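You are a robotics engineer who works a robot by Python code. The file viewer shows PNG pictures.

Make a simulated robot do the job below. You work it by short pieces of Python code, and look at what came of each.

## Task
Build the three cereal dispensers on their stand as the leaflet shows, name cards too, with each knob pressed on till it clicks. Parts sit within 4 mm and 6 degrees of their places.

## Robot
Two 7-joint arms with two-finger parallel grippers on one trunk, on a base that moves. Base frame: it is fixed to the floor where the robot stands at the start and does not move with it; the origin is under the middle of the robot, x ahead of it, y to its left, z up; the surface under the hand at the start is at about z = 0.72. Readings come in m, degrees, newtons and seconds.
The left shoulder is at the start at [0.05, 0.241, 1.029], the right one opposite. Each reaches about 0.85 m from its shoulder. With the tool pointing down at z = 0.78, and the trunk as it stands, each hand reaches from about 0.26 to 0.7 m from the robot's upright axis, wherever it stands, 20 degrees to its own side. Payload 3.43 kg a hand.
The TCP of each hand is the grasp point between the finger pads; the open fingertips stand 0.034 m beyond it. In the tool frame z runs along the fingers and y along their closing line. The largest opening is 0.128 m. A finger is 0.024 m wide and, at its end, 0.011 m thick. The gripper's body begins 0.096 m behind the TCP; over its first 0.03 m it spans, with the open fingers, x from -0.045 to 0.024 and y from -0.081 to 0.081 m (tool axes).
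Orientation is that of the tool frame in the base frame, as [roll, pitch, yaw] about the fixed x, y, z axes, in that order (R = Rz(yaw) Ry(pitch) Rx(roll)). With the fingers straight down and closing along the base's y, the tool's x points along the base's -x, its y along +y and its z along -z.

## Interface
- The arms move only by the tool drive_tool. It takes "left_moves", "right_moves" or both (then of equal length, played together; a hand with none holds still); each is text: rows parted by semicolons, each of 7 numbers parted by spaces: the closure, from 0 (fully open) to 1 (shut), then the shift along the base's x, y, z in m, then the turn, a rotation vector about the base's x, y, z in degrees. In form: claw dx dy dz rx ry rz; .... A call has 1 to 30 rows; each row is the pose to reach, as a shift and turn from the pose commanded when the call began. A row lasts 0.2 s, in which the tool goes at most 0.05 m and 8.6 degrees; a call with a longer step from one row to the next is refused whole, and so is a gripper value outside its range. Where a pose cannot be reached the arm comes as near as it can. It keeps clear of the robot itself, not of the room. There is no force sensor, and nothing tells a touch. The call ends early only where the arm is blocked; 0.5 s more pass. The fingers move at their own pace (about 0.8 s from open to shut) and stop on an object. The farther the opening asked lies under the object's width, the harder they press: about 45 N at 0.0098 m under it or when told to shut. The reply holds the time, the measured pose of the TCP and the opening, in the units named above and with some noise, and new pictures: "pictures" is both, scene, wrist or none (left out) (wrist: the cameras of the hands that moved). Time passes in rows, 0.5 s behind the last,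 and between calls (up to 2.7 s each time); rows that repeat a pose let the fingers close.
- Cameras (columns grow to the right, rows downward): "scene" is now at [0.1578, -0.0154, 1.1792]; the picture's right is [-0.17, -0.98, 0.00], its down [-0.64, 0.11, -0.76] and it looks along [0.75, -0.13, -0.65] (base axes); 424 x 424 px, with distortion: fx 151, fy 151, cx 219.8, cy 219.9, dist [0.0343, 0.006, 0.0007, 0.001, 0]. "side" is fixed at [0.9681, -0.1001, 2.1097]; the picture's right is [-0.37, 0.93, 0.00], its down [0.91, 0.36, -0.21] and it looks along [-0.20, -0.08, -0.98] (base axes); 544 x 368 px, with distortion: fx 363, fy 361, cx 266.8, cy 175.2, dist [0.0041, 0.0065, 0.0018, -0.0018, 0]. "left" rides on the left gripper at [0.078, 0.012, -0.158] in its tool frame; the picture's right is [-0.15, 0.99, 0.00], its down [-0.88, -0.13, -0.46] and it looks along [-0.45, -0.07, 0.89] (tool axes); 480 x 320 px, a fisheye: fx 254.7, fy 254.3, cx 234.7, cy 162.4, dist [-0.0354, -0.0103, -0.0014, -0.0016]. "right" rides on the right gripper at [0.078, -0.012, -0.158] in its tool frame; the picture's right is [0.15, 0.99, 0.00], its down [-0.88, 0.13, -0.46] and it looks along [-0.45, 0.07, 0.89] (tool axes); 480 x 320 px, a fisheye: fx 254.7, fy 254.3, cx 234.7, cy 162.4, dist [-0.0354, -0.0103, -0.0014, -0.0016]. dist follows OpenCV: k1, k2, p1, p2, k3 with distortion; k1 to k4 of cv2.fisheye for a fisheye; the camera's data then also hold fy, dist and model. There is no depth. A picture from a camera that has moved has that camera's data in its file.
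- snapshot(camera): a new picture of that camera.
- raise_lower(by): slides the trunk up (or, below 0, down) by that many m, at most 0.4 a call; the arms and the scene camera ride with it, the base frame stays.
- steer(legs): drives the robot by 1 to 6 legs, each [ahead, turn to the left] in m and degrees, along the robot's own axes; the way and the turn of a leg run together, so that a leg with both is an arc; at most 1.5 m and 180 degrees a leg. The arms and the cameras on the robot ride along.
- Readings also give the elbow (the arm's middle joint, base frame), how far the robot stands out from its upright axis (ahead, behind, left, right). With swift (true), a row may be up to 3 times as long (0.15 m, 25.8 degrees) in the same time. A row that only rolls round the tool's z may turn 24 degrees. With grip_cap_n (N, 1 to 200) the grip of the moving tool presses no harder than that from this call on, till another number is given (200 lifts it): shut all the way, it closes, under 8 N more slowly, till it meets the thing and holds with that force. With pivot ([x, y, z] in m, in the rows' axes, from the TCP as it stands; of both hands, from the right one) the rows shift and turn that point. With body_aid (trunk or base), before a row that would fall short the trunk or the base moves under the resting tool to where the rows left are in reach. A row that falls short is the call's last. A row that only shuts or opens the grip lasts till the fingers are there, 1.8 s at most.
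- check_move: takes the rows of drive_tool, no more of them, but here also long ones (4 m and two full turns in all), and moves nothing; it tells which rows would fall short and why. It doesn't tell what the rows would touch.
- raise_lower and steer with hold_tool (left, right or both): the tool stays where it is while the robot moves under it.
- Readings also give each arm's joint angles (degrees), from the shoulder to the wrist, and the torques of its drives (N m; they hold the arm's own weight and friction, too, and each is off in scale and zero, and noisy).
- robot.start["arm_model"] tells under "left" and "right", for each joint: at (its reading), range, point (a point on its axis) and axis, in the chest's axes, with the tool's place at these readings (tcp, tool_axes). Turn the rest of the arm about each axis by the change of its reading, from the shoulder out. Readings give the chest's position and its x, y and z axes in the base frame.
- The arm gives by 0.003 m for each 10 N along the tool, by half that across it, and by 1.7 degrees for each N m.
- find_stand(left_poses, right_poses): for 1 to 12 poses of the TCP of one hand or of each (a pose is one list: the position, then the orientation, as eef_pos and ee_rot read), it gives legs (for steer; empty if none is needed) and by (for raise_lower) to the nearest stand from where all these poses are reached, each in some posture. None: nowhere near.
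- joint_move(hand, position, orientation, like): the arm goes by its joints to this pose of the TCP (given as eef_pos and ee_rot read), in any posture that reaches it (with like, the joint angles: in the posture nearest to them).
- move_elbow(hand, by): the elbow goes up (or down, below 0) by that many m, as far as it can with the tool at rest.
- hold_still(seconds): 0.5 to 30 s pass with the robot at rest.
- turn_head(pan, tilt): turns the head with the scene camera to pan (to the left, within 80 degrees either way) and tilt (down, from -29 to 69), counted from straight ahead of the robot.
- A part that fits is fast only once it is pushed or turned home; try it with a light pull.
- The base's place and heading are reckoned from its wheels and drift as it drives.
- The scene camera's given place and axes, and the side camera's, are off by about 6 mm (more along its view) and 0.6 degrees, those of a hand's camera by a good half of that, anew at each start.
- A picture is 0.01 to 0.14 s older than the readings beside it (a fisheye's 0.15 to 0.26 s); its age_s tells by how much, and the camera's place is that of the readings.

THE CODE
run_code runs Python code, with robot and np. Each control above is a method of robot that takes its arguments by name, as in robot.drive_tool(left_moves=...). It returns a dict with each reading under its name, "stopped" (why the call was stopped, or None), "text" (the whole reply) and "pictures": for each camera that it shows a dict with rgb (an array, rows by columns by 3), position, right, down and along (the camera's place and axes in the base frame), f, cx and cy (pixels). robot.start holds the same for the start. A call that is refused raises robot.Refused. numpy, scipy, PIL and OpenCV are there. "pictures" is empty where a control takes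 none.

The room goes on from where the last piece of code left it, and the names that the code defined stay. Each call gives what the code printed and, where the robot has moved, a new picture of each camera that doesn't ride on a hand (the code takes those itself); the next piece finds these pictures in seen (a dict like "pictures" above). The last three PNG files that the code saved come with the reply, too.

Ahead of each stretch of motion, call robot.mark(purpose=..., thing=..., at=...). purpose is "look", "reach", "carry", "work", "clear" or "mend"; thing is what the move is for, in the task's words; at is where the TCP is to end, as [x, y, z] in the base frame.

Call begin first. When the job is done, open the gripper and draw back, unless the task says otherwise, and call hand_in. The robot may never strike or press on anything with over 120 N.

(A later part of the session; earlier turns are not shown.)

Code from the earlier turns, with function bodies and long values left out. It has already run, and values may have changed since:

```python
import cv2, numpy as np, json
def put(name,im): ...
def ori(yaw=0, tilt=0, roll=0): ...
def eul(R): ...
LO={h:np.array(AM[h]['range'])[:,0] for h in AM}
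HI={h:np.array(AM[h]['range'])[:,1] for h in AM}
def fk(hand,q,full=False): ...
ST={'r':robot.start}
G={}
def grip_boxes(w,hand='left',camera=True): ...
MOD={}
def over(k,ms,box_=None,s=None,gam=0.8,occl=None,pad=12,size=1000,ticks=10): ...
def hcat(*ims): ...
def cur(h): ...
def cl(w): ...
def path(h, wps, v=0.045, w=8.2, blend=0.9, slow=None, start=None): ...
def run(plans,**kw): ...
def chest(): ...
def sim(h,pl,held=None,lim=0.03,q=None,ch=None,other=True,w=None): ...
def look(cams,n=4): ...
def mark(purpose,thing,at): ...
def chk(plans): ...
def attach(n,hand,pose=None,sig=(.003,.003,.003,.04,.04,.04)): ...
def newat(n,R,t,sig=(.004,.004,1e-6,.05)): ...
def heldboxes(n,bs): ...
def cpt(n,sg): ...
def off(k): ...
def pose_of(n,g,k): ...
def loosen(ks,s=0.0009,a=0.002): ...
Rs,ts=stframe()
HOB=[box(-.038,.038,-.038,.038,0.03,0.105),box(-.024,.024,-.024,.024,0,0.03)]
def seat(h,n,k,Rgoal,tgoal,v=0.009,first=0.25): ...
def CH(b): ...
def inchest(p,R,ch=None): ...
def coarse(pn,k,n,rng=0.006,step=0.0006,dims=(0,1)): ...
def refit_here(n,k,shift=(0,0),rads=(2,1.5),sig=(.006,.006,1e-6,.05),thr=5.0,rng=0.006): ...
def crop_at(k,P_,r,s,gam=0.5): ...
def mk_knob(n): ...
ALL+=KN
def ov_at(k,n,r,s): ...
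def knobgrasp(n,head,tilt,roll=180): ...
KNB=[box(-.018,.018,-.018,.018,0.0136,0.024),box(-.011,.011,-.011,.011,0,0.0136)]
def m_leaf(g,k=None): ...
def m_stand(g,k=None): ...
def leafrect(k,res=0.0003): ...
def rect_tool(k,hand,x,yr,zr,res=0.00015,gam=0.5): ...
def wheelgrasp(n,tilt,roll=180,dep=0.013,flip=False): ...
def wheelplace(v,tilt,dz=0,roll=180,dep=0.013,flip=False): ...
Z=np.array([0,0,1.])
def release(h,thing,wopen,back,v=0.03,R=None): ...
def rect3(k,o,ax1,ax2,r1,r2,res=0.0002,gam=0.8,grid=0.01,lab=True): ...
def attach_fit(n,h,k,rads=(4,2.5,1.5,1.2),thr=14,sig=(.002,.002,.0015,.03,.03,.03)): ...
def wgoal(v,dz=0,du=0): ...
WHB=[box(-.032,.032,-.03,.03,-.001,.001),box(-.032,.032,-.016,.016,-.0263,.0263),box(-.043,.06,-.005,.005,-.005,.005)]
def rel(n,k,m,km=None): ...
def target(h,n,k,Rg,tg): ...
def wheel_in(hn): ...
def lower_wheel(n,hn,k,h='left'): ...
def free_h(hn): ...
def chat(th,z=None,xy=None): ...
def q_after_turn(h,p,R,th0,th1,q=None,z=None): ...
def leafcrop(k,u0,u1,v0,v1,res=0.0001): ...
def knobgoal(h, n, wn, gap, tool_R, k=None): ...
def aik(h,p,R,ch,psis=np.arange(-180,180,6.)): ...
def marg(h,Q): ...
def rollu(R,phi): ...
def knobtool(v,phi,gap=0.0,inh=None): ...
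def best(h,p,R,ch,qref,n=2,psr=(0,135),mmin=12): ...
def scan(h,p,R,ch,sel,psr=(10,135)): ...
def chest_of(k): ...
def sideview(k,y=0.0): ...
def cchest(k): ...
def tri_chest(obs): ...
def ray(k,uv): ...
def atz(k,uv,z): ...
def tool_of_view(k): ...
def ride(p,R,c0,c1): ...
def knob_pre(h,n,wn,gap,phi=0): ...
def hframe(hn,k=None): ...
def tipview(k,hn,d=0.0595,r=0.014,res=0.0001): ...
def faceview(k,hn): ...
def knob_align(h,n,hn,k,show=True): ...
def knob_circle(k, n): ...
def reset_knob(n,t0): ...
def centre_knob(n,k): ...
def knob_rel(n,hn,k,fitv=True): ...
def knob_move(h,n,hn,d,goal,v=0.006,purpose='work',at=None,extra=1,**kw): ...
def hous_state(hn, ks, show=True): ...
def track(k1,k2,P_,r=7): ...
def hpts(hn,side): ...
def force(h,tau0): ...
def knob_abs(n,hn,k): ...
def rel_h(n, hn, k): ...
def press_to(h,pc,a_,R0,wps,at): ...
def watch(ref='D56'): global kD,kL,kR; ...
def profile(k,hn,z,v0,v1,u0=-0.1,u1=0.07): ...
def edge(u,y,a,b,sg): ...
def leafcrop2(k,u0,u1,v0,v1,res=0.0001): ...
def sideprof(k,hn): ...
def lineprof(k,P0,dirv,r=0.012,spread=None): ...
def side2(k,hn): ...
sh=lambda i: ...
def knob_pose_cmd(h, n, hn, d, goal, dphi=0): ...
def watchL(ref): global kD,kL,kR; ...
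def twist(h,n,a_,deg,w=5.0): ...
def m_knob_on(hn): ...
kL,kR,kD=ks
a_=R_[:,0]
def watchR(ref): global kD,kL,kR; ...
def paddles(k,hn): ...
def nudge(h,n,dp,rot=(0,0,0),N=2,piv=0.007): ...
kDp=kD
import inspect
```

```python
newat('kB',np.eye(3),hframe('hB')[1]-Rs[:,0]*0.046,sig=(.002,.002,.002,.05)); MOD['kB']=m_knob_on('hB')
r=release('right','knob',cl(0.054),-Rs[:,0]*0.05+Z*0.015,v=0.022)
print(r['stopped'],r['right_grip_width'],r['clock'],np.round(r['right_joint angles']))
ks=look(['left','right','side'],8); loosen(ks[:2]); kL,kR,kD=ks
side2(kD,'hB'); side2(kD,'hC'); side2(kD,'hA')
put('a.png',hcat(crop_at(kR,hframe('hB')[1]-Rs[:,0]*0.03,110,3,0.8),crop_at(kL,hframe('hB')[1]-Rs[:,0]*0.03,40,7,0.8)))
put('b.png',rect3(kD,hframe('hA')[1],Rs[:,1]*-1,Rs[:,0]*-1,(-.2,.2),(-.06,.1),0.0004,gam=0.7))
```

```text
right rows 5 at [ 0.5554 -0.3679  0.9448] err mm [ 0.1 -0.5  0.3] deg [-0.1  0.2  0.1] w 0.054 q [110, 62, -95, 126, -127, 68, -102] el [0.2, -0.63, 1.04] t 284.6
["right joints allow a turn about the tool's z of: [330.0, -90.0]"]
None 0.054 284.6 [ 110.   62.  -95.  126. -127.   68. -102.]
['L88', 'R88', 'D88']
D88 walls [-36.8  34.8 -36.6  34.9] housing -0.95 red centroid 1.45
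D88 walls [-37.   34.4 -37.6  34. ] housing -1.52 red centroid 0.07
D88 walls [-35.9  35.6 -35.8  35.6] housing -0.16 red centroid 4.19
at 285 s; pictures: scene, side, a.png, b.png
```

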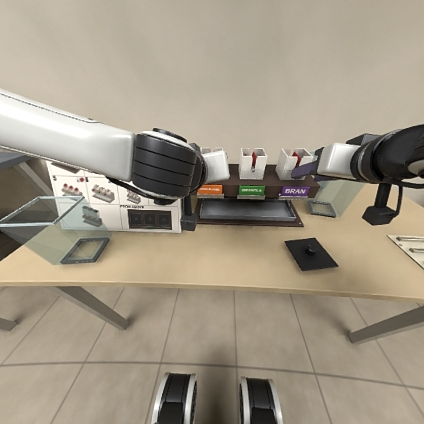

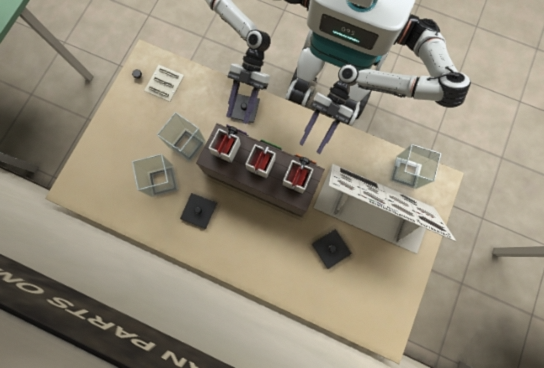

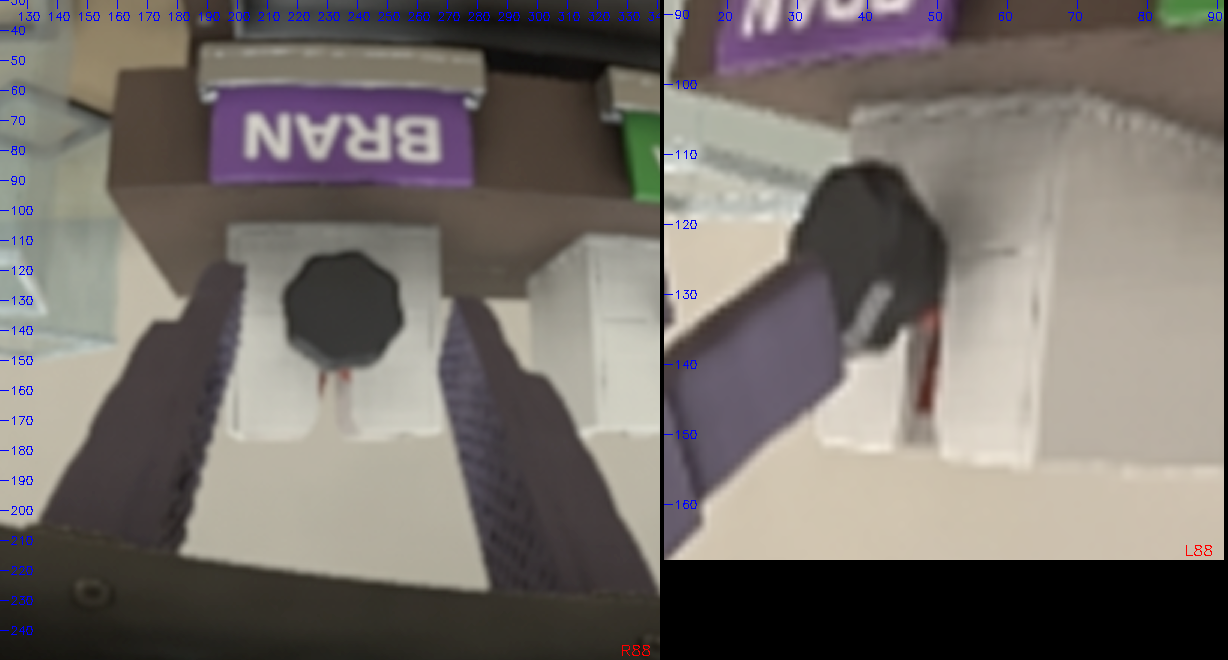

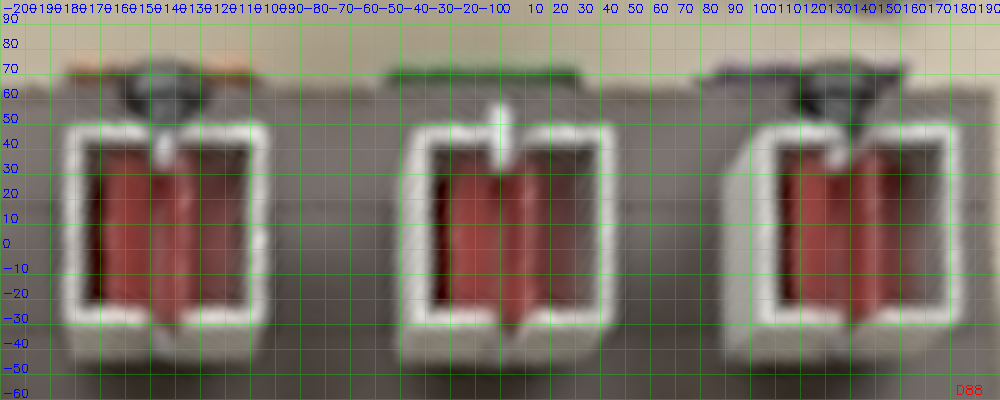

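```python
import os,re
print(os.listdir('.')[:80])
src=open('lib1.py').read()+open('lib2.py').read()+open('lib3.py').read()
def show(name):
    for m in re.finditer(r'^def %s\(.*?(?=^\S)'%name,src,re.S|re.M): print(m.group(0))
for n in ['path','sim','run','mark','look','rows','fit','m_hopper','m_lid','m_glass']: show(n)
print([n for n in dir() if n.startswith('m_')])
print(KNB,WHB,HOB)
```

```text
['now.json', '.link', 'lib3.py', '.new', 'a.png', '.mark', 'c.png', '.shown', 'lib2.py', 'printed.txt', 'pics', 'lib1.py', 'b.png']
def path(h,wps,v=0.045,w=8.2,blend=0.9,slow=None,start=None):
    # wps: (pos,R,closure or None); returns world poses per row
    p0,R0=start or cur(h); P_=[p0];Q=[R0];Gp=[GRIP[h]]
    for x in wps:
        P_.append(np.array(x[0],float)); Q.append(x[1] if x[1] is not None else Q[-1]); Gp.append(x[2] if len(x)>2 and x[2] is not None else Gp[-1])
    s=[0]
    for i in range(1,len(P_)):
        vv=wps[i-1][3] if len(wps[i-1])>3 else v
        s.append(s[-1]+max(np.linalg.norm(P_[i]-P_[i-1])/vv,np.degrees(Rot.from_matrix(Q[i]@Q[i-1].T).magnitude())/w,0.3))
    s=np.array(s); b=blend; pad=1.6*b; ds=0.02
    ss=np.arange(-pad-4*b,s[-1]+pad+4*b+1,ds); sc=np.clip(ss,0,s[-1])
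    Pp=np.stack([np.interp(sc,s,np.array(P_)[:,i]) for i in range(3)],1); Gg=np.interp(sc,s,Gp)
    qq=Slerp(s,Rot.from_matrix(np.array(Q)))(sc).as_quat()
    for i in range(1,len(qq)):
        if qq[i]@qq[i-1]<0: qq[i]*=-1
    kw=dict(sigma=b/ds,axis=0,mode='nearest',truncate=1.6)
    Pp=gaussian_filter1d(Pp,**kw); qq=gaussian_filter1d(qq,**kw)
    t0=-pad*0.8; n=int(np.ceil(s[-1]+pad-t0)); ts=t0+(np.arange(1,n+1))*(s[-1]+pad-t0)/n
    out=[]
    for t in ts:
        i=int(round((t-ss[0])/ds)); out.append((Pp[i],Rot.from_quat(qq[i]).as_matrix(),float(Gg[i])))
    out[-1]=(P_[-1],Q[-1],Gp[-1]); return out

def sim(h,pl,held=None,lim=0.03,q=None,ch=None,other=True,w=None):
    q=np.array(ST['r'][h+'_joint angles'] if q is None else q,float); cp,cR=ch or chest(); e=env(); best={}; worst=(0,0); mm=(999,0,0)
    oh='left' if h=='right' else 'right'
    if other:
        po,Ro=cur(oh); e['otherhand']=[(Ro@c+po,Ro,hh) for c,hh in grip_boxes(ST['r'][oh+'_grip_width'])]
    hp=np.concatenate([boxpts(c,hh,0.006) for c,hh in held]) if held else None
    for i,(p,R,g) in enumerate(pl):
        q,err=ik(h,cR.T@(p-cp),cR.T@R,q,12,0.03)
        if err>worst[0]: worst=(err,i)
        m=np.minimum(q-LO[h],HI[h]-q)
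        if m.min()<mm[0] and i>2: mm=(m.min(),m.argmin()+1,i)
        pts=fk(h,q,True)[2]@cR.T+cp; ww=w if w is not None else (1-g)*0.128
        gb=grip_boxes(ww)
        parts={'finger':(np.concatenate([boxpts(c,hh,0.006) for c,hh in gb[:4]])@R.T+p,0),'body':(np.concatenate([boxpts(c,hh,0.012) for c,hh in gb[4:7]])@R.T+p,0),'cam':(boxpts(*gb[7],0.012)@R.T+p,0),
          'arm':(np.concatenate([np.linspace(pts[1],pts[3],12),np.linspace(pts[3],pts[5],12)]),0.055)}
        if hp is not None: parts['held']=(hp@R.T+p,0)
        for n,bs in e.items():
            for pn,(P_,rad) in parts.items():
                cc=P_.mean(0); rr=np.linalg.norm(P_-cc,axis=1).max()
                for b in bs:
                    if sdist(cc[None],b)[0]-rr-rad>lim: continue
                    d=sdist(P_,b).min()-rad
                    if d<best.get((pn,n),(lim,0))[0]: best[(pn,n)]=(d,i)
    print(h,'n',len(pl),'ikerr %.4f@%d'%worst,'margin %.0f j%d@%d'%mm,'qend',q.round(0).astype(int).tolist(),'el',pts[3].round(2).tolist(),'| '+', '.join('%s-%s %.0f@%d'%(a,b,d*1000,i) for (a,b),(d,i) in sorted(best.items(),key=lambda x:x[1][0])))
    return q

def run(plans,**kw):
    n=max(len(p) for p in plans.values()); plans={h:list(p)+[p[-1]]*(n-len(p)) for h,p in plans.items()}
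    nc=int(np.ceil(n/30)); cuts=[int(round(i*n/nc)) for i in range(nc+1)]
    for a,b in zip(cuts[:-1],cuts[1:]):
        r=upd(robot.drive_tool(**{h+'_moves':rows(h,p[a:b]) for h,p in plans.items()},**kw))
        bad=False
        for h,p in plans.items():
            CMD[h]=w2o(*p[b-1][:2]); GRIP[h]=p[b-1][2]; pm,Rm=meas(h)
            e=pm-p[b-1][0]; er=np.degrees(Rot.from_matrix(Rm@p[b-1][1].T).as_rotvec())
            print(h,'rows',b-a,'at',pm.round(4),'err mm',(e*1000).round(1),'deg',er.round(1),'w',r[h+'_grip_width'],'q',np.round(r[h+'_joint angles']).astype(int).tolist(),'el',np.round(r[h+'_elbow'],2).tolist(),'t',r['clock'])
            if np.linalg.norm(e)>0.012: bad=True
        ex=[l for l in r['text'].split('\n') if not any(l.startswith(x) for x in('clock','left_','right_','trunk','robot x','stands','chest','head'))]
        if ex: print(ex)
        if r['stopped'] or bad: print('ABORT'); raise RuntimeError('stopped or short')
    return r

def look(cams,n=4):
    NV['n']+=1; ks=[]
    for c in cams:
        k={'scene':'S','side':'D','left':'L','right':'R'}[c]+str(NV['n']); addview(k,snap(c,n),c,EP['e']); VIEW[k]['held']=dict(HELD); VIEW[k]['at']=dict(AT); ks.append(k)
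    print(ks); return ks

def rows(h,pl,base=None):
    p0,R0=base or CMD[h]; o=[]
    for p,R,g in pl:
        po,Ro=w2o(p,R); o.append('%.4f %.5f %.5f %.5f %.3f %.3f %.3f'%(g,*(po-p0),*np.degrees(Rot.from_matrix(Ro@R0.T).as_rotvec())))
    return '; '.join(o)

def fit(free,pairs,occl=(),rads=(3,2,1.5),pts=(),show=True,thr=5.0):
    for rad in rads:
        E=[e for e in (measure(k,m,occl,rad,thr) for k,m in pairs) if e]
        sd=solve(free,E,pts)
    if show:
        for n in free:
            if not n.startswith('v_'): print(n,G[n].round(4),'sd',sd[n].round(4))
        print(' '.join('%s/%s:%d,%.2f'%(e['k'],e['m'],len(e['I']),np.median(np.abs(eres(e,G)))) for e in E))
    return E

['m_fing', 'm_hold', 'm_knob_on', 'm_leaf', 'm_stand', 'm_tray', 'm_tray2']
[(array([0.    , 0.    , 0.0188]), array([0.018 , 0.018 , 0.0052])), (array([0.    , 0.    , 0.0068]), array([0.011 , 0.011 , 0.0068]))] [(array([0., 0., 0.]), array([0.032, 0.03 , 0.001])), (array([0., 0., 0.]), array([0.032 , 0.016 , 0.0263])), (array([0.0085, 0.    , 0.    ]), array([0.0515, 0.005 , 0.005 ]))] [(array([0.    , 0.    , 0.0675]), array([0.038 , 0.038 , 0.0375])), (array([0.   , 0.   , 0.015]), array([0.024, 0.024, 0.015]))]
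at 285 s; pictures: none, as the robot has not moved
```

```python
ks=look(['scene','side'],8); kS,kD=ks
print(pose_of('k1',G,None)[1])
put('a.png',hcat(crop_at(kD,pose_of('k1',G,None)[1]+Z*0.015,40,7,0.8),over(kD,['k1'],s=10,occl=ALL)))
ch=chest(); print(ch[0]); q0=np.array(ST['r']['right_joint angles'])
for head in(-80,-65,-50,-35,-20):
    p,R=knobgrasp('k1',head,27.5)
    print(head,best('right',p,R,ch,q0,n=2))
print(LO['right'],HI['right'])
```

```text
['S89', 'D89']
[ 0.488  -0.8699  0.721 ]
[ 0.0148 -0.1193  0.9851]
-80 [(177, np.float64(97.5), [95, 66, -102, 52, -109, 74, 67], [0.19, -0.64, 0.99]), (180, np.float64(90.0), [87, 67, -88, 52, -116, 77, 66], [0.19, -0.64, 0.98])]
-65 [(162, np.float64(97.5), [98, 72, -105, 58, -106, 67, 54], [0.16, -0.66, 0.99]), (166, np.float64(90.0), [86, 73, -87, 58, -112, 71, 52], [0.16, -0.66, 0.98])]
-50 [(145, np.float64(97.5), [101, 77, -108, 61, -100, 62, 36], [0.13, -0.66, 1.0]), (150, np.float64(90.0), [84, 77, -85, 61, -106, 66, 35], [0.13, -0.66, 0.98])]
-35 [(124, np.float64(97.5), [102, 79, -109, 59, -91, 58, 14], [0.12, -0.67, 1.0]), (129, np.float64(90.0), [83, 79, -84, 59, -97, 62, 14], [0.12, -0.67, 0.98])]
-20 [(99, np.float64(97.5), [100, 79, -107, 52, -79, 58, -11], [0.12, -0.67, 0.99]), (105, np.float64(90.0), [83, 79, -84, 52, -86, 62, -10], [0.12, -0.67, 0.98])]
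[ -66.  -23. -147.    2. -164. -115. -172.] [170. 147. 147. 144. 164. 115. 172.]
at 285 s; pictures: a.png
```

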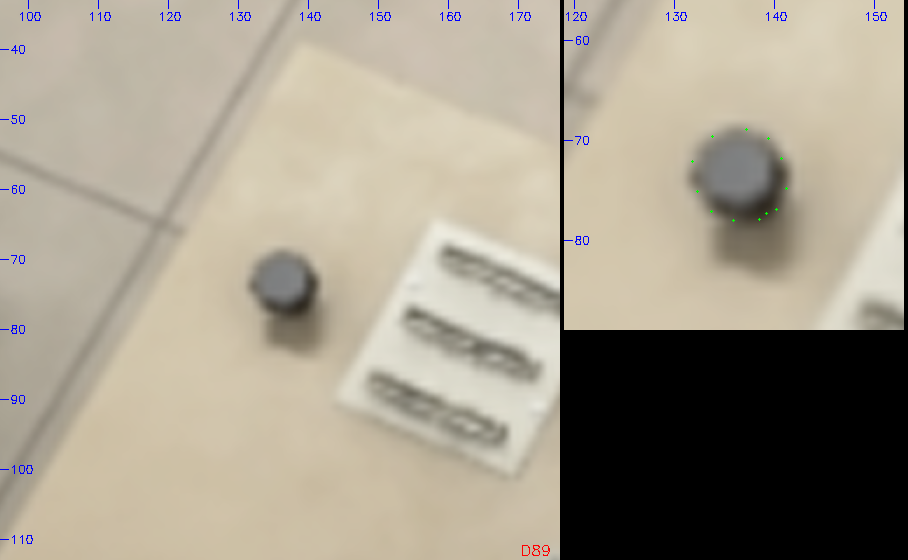

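```python
show('fk'); show('ik'); show('grip_boxes'); show('env')
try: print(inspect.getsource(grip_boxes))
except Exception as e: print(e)
print(grip_boxes(0.104))
for n in('gL','gM','gF','lA','lB','lC'):
    R_,t_=pose_of(n,G,None); print(n,t_.round(4),round(np.degrees(np.arctan2(R_[1,0],R_[0,0])),1))
print({k:G[k].round(4) for k in G if not re.match(r'(v_|at\d|in\d|e\d)',k)})
print(MOD['gL'])
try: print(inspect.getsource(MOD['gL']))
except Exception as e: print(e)
```

```text
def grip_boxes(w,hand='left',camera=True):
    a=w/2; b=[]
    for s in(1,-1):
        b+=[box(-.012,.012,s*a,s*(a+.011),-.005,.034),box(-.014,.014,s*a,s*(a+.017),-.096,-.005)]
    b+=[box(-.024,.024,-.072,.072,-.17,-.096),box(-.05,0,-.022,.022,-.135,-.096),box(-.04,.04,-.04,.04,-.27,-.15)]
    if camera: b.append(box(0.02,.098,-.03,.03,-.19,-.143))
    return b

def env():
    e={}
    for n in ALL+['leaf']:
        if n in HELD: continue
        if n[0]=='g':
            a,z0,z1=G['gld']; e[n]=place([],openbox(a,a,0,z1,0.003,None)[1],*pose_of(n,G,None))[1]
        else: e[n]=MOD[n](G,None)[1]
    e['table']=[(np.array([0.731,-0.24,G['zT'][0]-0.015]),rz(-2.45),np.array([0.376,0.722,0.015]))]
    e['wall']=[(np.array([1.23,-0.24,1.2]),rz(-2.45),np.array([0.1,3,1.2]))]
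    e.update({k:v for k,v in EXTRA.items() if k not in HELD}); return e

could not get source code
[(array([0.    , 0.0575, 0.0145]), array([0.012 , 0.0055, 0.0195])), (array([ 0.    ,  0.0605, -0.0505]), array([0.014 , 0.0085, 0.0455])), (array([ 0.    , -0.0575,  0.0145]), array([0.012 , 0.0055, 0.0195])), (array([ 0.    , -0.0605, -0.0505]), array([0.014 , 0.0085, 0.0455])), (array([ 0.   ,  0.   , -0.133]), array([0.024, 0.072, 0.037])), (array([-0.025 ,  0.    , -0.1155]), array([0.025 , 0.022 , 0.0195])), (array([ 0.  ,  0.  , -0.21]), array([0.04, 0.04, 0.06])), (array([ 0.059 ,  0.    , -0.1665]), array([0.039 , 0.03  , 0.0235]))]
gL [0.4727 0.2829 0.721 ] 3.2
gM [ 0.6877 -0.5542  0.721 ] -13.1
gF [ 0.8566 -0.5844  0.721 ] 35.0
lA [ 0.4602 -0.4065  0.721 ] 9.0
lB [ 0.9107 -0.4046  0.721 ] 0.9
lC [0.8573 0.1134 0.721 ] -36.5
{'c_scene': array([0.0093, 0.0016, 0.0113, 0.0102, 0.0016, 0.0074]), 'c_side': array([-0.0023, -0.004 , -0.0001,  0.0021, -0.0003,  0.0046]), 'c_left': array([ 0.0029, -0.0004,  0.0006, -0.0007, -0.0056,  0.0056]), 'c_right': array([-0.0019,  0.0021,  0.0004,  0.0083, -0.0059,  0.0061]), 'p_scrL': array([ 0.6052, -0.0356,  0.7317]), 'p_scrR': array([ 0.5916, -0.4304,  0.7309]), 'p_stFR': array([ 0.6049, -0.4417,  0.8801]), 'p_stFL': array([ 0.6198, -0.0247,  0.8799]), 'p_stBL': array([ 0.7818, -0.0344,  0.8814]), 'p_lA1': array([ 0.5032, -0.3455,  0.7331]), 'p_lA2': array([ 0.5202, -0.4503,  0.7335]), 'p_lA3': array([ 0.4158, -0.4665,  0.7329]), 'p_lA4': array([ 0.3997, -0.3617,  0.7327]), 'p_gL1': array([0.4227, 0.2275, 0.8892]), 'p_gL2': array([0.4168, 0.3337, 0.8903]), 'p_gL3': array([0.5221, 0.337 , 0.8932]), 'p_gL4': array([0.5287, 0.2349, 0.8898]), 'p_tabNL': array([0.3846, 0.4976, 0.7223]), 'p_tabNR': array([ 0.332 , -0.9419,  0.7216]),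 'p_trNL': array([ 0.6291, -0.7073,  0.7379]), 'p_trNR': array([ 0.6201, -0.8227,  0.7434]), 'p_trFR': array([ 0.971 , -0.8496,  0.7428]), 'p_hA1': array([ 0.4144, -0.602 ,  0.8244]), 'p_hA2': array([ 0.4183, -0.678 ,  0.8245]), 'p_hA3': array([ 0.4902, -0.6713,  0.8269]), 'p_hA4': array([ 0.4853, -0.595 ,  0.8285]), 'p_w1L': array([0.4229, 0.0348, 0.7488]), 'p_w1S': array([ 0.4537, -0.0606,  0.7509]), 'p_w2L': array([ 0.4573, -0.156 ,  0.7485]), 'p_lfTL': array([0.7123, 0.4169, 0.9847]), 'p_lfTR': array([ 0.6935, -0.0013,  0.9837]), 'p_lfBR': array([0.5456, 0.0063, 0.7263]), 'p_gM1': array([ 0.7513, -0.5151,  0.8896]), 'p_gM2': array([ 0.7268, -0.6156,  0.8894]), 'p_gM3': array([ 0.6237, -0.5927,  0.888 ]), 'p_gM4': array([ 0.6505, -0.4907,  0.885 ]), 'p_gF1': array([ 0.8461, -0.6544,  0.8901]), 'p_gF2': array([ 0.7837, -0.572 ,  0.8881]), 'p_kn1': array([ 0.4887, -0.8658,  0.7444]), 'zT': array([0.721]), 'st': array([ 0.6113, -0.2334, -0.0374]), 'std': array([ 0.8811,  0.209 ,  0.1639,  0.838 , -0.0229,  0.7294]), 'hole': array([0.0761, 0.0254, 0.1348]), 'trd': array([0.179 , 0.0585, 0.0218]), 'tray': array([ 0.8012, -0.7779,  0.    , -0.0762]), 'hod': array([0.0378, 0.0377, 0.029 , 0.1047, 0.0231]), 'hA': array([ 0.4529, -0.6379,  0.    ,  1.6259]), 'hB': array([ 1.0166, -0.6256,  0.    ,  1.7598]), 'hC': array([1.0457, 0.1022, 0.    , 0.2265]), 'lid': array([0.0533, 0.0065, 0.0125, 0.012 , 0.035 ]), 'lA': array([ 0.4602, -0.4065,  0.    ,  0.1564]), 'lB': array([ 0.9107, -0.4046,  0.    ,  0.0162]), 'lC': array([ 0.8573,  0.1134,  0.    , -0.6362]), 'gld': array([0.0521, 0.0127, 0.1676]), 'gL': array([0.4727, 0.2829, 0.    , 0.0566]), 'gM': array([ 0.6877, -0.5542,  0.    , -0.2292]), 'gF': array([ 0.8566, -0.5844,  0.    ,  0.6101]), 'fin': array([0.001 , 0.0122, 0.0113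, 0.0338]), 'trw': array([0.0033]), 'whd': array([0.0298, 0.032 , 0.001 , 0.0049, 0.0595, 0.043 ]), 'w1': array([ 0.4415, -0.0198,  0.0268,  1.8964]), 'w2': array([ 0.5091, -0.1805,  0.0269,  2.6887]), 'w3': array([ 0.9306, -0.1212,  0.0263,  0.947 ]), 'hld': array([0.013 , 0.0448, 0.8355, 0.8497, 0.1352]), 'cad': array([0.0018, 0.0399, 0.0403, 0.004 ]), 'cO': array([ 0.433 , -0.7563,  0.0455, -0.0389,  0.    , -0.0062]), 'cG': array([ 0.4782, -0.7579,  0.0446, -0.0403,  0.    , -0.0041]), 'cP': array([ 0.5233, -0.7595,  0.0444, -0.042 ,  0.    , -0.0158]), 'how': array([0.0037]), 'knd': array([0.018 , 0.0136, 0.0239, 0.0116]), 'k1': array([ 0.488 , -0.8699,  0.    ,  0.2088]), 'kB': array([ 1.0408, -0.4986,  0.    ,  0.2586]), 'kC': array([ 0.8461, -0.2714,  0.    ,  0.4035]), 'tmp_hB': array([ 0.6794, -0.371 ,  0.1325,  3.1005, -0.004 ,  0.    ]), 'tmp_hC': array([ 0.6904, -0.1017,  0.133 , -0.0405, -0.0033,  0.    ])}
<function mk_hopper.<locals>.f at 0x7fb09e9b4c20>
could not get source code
at 285 s; pictures: none, as the robot has not moved
```

```python
def hopgrasp(n,head,tilt=27.5,depth=0.022):
    R,t=pose_of(n,G,None); yw=np.degrees(np.arctan2(R[1,0],R[0,0])); yw=yw+90*round((head-yw)/90)
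    return t+Z*(G['gld'][2]-depth),ori(yw,tilt,180)
def jway(h,q0,q1,fr,ch=None):
    cp_,cR=ch or chest(); o=[]
    for f in fr:
        x=fk(h,np.array(q0)*(1-f)+np.array(q1)*f,True); o.append((cR@x[0]+cp_,cR@x[1]))
    return o
ch=chest(); qR=np.array(ST['r']['right_joint angles']); qL=np.array(ST['r']['left_joint angles'])
p,R=knobgrasp('k1',-30,27.5); ph=p+Z*0.05-R[:,2]*0.0
b=best('right',ph,R,ch,qR,n=4); print(b)
for pp,RR in jway('right',qR,b[0][2],[0,.25,.5,.75,1]): print(pp.round(3),np.round(eul(RR)),RR[:,2].round(2))
pg,Rg=hopgrasp('gL',0); pgh=pg+Z*0.075
for z in(0.985,1.1,1.18):
    print(z,best('left',pgh,Rg,(np.r_[ch[0][:2],z],ch[1]),qL,n=3,mmin=0))
    print(z,best('left',pg,Rg,(np.r_[ch[0][:2],z],ch[1]),qL,n=3,mmin=0))
```

```text
[(116, np.float64(90.0), [107, 79, -105, 57, -91, 66, 6], [0.12, -0.67, 1.0]), (118, np.float64(82.5), [89, 79, -80, 57, -97, 69, 5], [0.12, -0.67, 0.99]), (125, np.float64(75.0), [72, 78, -58, 57, -104, 73, 5], [0.13, -0.66, 0.97]), (133, np.float64(67.5), [61, 76, -40, 57, -110, 76, 4], [0.13, -0.66, 0.95])]
[ 0.555 -0.368  0.946] [166.  57. 165.] [ 0.84  0.03 -0.53]
[ 0.593 -0.494  0.916] [140.  29. 110.] [ 0.73 -0.13 -0.67]
[ 0.591 -0.624  0.88 ] [141.  -0.  70.] [ 0.6  -0.21 -0.77]
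[ 0.551 -0.749  0.844] [156. -22.  25.] [ 0.48 -0.23 -0.85]
[ 0.479 -0.862  0.81 ] [180. -27. -30.] [ 0.4  -0.23 -0.89]
0.985 [(144, np.float64(75.0), [119, 82, -89, 113, -91, 94, 36], [0.14, 0.42, 1.02]), (154, np.float64(112.5), [7, 123, 3, 113, -69, 63, 30], [0.08, 0.38, 1.15]), (155, np.float64(105.0), [6, 117, 8, 113, -74, 69, 32], [0.09, 0.4, 1.13])]
0.985 [(135, np.float64(82.5), [135, 87, -118, 119, -97, 82, 37], [0.11, 0.43, 1.0]), (145, np.float64(75.0), [44, 84, -23, 119, -100, 88, 36], [0.13, 0.43, 0.97]), (162, np.float64(112.5), [5, 117, -3, 119, -82, 56, 37], [0.09, 0.4, 1.13])]
1.1 [(158, np.float64(82.5), [29, 88, -17, 121, -102, 79, 38], [0.11, 0.43, 1.09]), (163, np.float64(67.5), [17, 75, 2, 121, -109, 92, 34], [0.13, 0.42, 1.03]), (163, np.float64(75.0), [17, 81, -2, 121, -106, 85, 36], [0.12, 0.42, 1.06])]
1.1 [(164, np.float64(60.0), [4, 62, 8, 122, -123, 90, 29], [0.11, 0.39, 0.96]), (169, np.float64(67.5), [2, 69, 6, 122, -120, 85, 33], [0.11, 0.41, 0.99]), (172, np.float64(52.5), [6, 56, 10, 122, -127, 96, 25], [0.12, 0.38, 0.93])]
1.18 [(164, np.float64(60.0), [3, 62, 8, 122, -124, 90, 29], [0.11, 0.39, 1.04]), (169, np.float64(67.5), [1, 68, 6, 122, -120, 84, 32], [0.11, 0.41, 1.07]), (170, np.float64(52.5), [5, 55, 10, 122, -127, 95, 25], [0.12, 0.38, 1.01])]
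1.18 [(145, np.float64(45.0), [-2, 43, 11, 119, -140, 90, 16], [0.09, 0.33, 0.96]), (148, np.float64(52.5), [-3, 49, 9, 119, -136, 85, 21], [0.09, 0.36, 0.98]), (153, np.float64(60.0), [-5, 56, 6, 119, -133, 81, 26], [0.09, 0.38, 1.01])]
at 285 s; pictures: none, as the robot has not moved
```

```python
p,R=knobgrasp('k1',-30,27.5); ph=p+Z*0.04
b=best('right',ph,R,ch,qR,n=1); jw=jway('right',qR,b[0][2],[.25,.5,.75])
p0,R0=cur('right')
wp=[(np.array([0.515,-0.47,0.945]),jw[0][1],None),(np.array([0.495,-0.61,0.915]),jw[1][1],None),(np.array([0.488,-0.76,0.86]),jw[2][1],None),(ph,R,cl(0.062))]
plR=path('right',wp); plR.append(plR[-1])
sim('right',plR,lim=0.06)
pl0,Rl0=cur('left')
plL=path('left',[(np.array([0.515,0.02,0.955]),Rl0,None,0.02)])
sim('left',plL,lim=0.06)
chk({'right':plR,'left':plL})
```

```text
right n 28 ikerr 0.0000@0 margin 17 j4@3 qend [90, 79, -84, 57, -96, 67, 6] el [0.12, -0.67, 0.99] | finger-kB 23@0, finger-k1 24@26, finger-rack 38@24, finger-cP 39@0, finger-w3 40@1, finger-stand 43@0, finger-table 45@26, finger-hB 54@0
   max step [1, 2, 1, 5, 3, 2, 5] min [90, 62, -95, 57, -127, 67, -102] max [110, 88, -84, 127, -96, 80, 6]
left n 9 ikerr 0.0000@8 margin 6 j4@8 qend [122, 52, -105, 138, -133, 75, -76] el [0.26, 0.34, 1.09] | finger-kC 32@0, finger-cO 42@0, finger-stand 47@0, finger-w1 50@0
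   max step [1, 4, 1, 3, 1, 0, 2] min [121, 24, -108, 120, -134, 75, -76] max [123, 52, -105, 138, -132, 76, -65]
check: every row is in reach
at 285 s; pictures: scene, side
```

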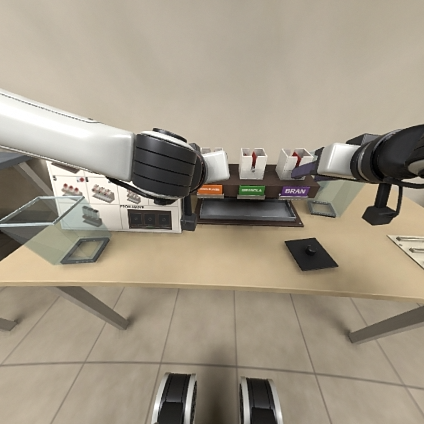

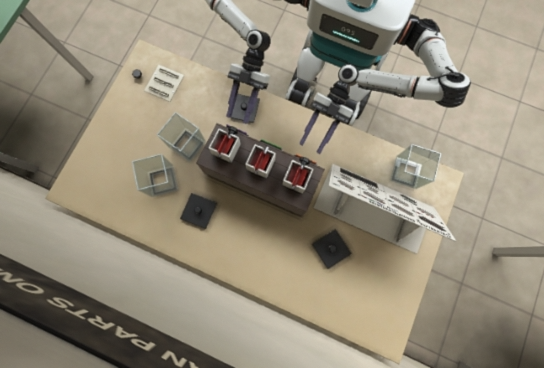

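```python
plL=path('left',[(np.array([0.553,0.02,0.972]),Rl0,None,0.02)])
sim('left',plL,lim=0.06)
mark('reach','knob',plR[-1][0]); r=run({'right':plR,'left':plL})
ks=look(['right'],6); kR=ks[0]
pn=refit_here('k1',kR,rng=0.008)
put('a.png',hcat(over(kR,['k1'],s=6,occl=ALL),crop_at(kR,pose_of('k1',G,None)[1],120,2.5,0.9)))
print(off(kR)[0])
```

```text
left n 9 ikerr 0.0000@6 margin 14 j4@8 qend [122, 50, -104, 130, -131, 71, -81] el [0.27, 0.34, 1.09] | finger-kC 31@0, finger-cO 41@0, finger-stand 46@0, finger-w1 49@1
   max step [1, 4, 1, 2, 1, 1, 3] min [121, 24, -108, 120, -133, 71, -81] max [123, 50, -104, 130, -131, 75, -65]
right rows 28 at [ 0.4789 -0.8656  0.8021] err mm [ 0.6 -1.4  0.6] deg [ 0.3 -0.   0.1] w 0.0617 q [91, 79, -86, 56, -94, 66, 5] el [0.12, -0.66, 0.99] t 290.5
left rows 28 at [0.5532 0.0208 0.9715] err mm [ 0.2  0.8 -0.5] deg [0.1 0.  0.1] w 0.0545 q [126, 49, -110, 130, -131, 68, -78] el [0.26, 0.34, 1.12] t 290.5
["left joints allow a turn about the tool's z of: [110.0, -310.0]", "right joints allow a turn about the tool's z of: [160.0, -170.0]"]
['R90']
coarse [ 0.0004 -0.0038]
at41_k1 [ 0.4885 -0.8736  0.      0.2104] sd [0.0002 0.0002 0.     0.0307]
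R90/k1:32,0.33
[ 0.0014  0.0029 -0.0012]
at 290 s; pictures: scene, side, a.png
```

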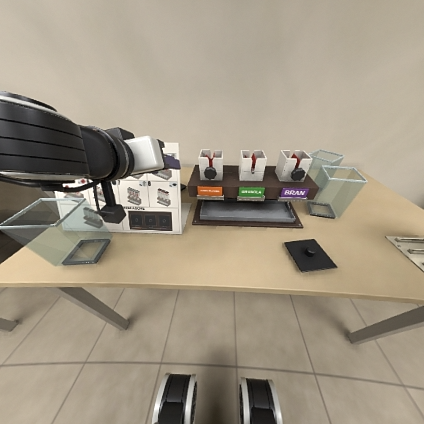

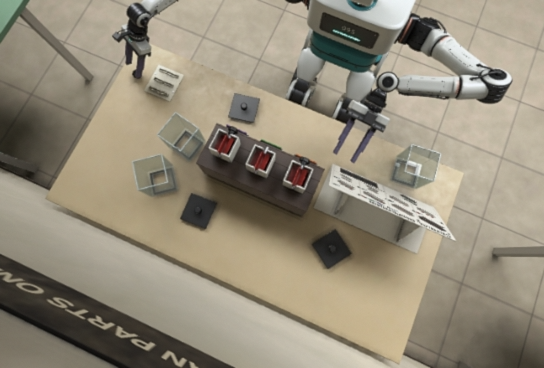

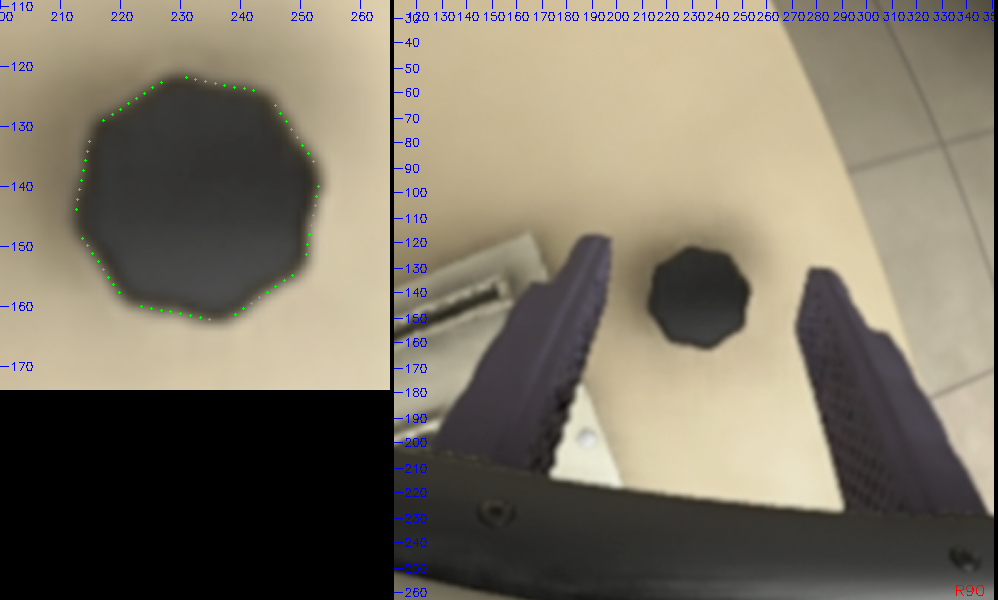

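```python
p,R=knobgrasp('k1',-30,27.5); dp,dR=off(kR); pg=p+dp
plR=path('right',[(pg,R,None,0.02)],blend=0.6); plR.append((pg,R,1.0))
sim('right',plR[:-1],lim=0.02)
mark('reach','knob',pg); r=run({'right':plR},grip_cap_n=200)
attach('k1','right'); reset_knob('k1',[-0.0085,0,0.0412])
kR=look(['right'],6)[0]; centre_knob('k1',kR)
put('a.png',hcat(over(kR,['k1'],s=6,occl=ALL),crop_at(kR,pose_of('k1',G,kR)[1],120,2.5,0.9)))
```

```text
right n 4 ikerr 0.0000@0 margin 54 j4@3 qend [84, 79, -87, 56, -92, 60, 6] el [0.12, -0.66, 0.98] | finger-table 4@3, finger-k1 9@2, finger-rack 15@3
   max step [2, 0, 0, 1, 1, 3, 1] min [84, 79, -87, 56, -94, 60, 5] max [91, 79, -86, 57, -92, 66, 6]
right rows 5 at [ 0.4808 -0.8665  0.7618] err mm [ 0.6 -1.5  1.5] deg [ 0.2 -0.   0.2] w 0.0382 q [85, 79, -88, 55, -91, 60, 5] el [0.12, -0.66, 0.99] t 292.6
["right joints allow a turn about the tool's z of: [160.0, -170.0]"]
['R91']
k1 n 65 r 19.2 off 0.39 0.03 rms 0.12
k1 n 66 r 19.2 off 0.00 0.02 rms 0.13
k1 in hand [-0.0081 -0.0001  0.0414]
at 293 s; pictures: scene, side, a.png
```

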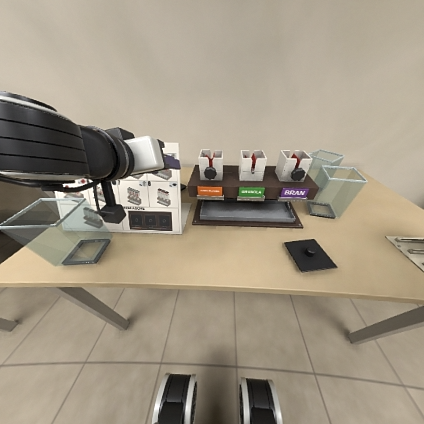

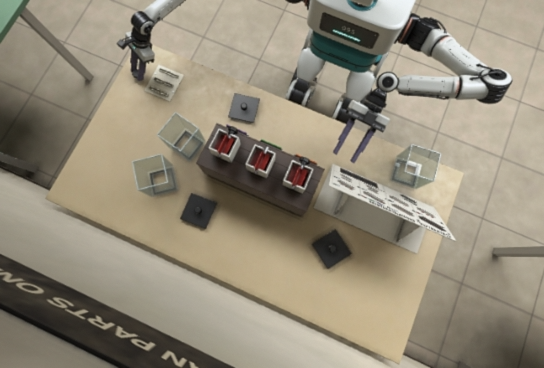

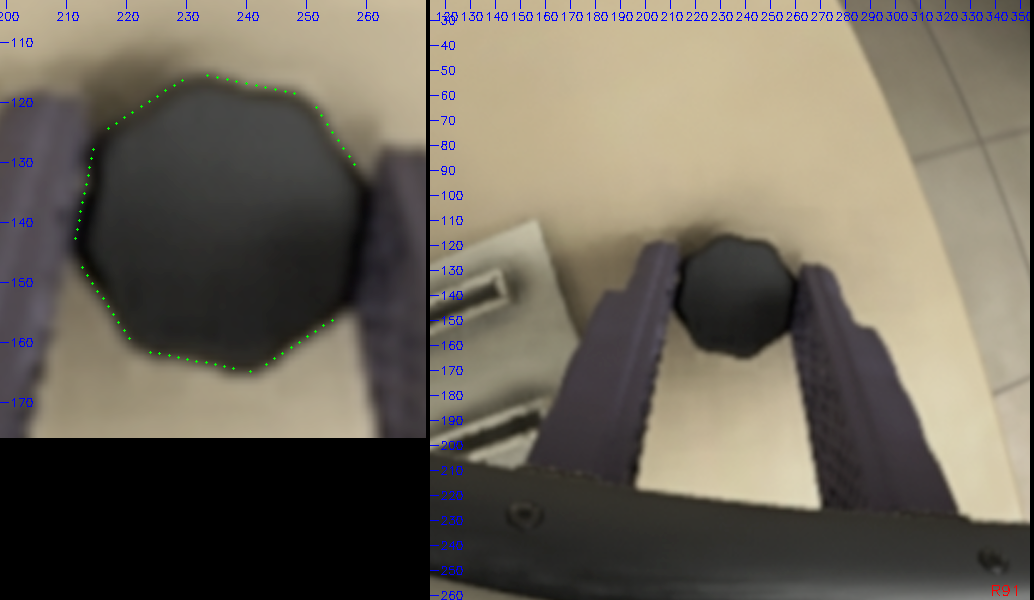

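```python
ch=chest(); qR=np.array(ST['r']['right_joint angles'])
for phi in(-15,-7,0,8,15,22):
    pp,Rp=knob_pre('right','k1','w2',0.012,phi)
    print(phi,pp.round(4),best('right',pp,Rp,ch,[110,45,-97,120,-135,65,-90],n=2,mmin=0,psr=(70,125)))
pp,Rp=knob_pre('right','k1','w2',0.012,9); a_=Rs[:,0].copy()
b=best('right',pp,Rp,ch,[110,45,-97,120,-135,65,-90],n=1,mmin=0,psr=(70,125)); jw=jway('right',qR,b[0][2],[.25,.5,.75])
for x in jw: print(x[0].round(3),x[1][:,2].round(2))
p0,R0=cur('right')
wp=[(p0+Z*0.04,R0,None,0.03),(np.array([0.50,-0.73,0.865]),jw[0][1],None),(np.array([0.515,-0.565,0.915]),jw[1][1],None),(np.array([0.53,-0.39,0.935]),jw[2][1],None),(pp-a_*0.022,Rp,None),(pp,Rp,None,0.012)]
plR=path('right',wp); plR.append(plR[-1])
sim('right',plR,held=heldboxes('k1',KNB),w=0.0384,lim=0.05); chk({'right':plR})
```

```text
-15 [ 0.5754 -0.2298  0.9302] [(27, np.float64(122.5), [124, 21, -116, 116, -131, 80, -86], [0.3, -0.47, 1.15]), (30, np.float64(115.0), [117, 24, -109, 116, -134, 85, -90], [0.31, -0.48, 1.12])]
-7 [ 0.5753 -0.2314  0.9305] [(21, np.float64(122.5), [125, 24, -117, 118, -132, 75, -79], [0.29, -0.48, 1.15]), (23, np.float64(115.0), [119, 27, -111, 118, -134, 80, -84], [0.31, -0.49, 1.12])]
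0 [ 0.5753 -0.2328  0.9306] [(21, np.float64(115.0), [120, 29, -112, 119, -135, 75, -78], [0.3, -0.51, 1.12]), (23, np.float64(107.5), [113, 31, -104, 119, -138, 80, -83], [0.31, -0.52, 1.09])]
8 [ 0.5752 -0.2345  0.9305] [(26, np.float64(100.0), [106, 36, -97, 121, -141, 79, -81], [0.3, -0.54, 1.06]), (27, np.float64(107.5), [114, 34, -106, 121, -139, 74, -76], [0.3, -0.53, 1.09])]
15 [ 0.5751 -0.2359  0.9302] [(31, np.float64(100.0), [106, 38, -98, 122, -142, 74, -75], [0.29, -0.55, 1.06]), (38, np.float64(107.5), [114, 37, -107, 122, -140, 70, -70], [0.29, -0.54, 1.09])]
22 [ 0.5751 -0.2373  0.9297] [(42, np.float64(100.0), [106, 41, -100, 124, -144, 69, -69], [0.29, -0.56, 1.06]), (47, np.float64(92.5), [98, 42, -90, 124, -145, 73, -75], [0.29, -0.56, 1.02])]
[ 0.584 -0.707  0.785] [ 0.44 -0.2  -0.87]
[ 0.635 -0.542  0.831] [ 0.56 -0.21 -0.8 ]
[ 0.633 -0.381  0.885] [ 0.74 -0.15 -0.65]
right n 31 ikerr 0.0000@26 margin 16 j4@23 qend [108, 36, -100, 121, -141, 77, -79] el [0.3, -0.54, 1.07] | held-table 5@0, finger-table 10@0, held-w2 12@29, held-cG 15@29, held-stand 16@29, finger-cG 21@29, finger-stand 22@29, finger-w2 23@29, finger-rack 27@0, finger-kB 32@21, held-cP 33@22, held-hA 34@29, held-kB 35@21, held-rack 37@0, finger-hA 39@29, finger-cP 44@23, held-w3 46@21, finger-w3 46@21
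   max step [2, 4, 2, 6, 4, 3, 5] min [85, 36, -100, 55, -141, 60, -79] max [108, 83, -79, 128, -91, 88, 6]
check: every row is in reach
at 293 s; pictures: scene, side
```

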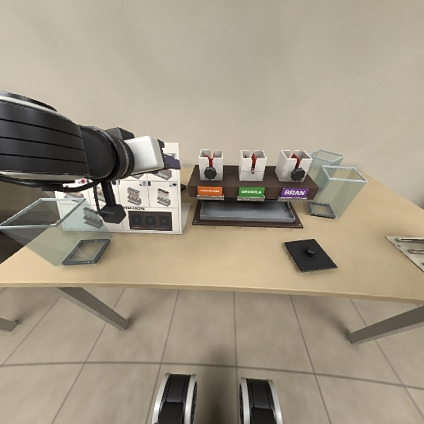

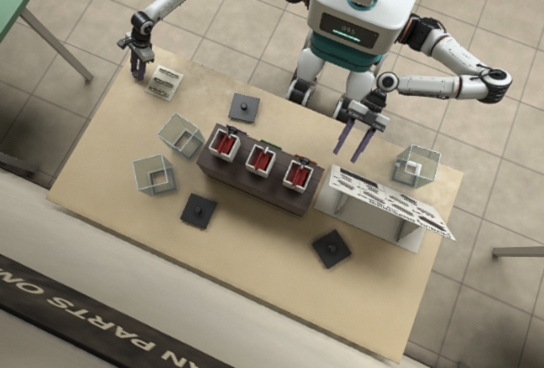

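```python
plR=path('right',wp,v=0.048,w=8.45); plR.append(plR[-1]); print(len(plR))
if len(plR)>30: plR=plR[:-1]
sim('right',plR,held=heldboxes('k1',KNB),w=0.0384,lim=0.03)
mark('carry','knob',plR[-1][0]); r=run({'right':plR})
ks=look(['left','right','side'],8); loosen(ks[:2]); kL,kR,kD=ks; kDref=kD
centre_knob('k1',kR); d=knob_rel('k1','hA',kR); side2(kD,'hA'); print(paddles(kD,'hA'))
put('a.png',hcat(over(kR,['k1','hA'],s=6,occl=ALL),crop_at(kL,hframe('hA')[1]-Rs[:,0]*0.05,50,6,0.8)))
```

```text
31
right n 30 ikerr 0.0000@26 margin 16 j4@23 qend [108, 36, -99, 121, -141, 77, -79] el [0.3, -0.54, 1.07] | held-table 5@0, finger-table 10@0, held-w2 12@29, held-cG 15@29, held-stand 16@29, finger-cG 21@29, finger-stand 22@29, finger-w2 23@29, finger-rack 27@0
   max step [2, 4, 2, 5, 4, 3, 5] min [85, 36, -99, 55, -141, 60, -79] max [108, 83, -79, 128, -91, 88, 6]
right rows 30 at [ 0.5762 -0.2345  0.9312] err mm [1.1 0.2 0.8] deg [ 0.3 -0.1 -0.1] w 0.0382 q [104, 36, -96, 121, -142, 79, -81] el [0.3, -0.54, 1.05] t 299.0
["right joints allow a turn about the tool's z of: [290.0, -130.0]"]
['L92', 'R92', 'D92']
k1 n 78 r 19.0 off -0.13 -0.04 rms 0.13
k1 n 78 r 19.0 off -0.01 0.02 rms 0.14
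k1 in hand [-0.0083 -0.      0.0413]
k1 stem end rel. housing centre (u,v,z) mm [-72.   -2.1   1.3] axis [ 1.    -0.002  0.001]
D92 walls [-35.8  35.6 -36.   35.5] housing -0.18 red centroid 4.09
[(-7.2, 113), (18.1, 116)]
at 299 s; pictures: scene, side, a.png
```

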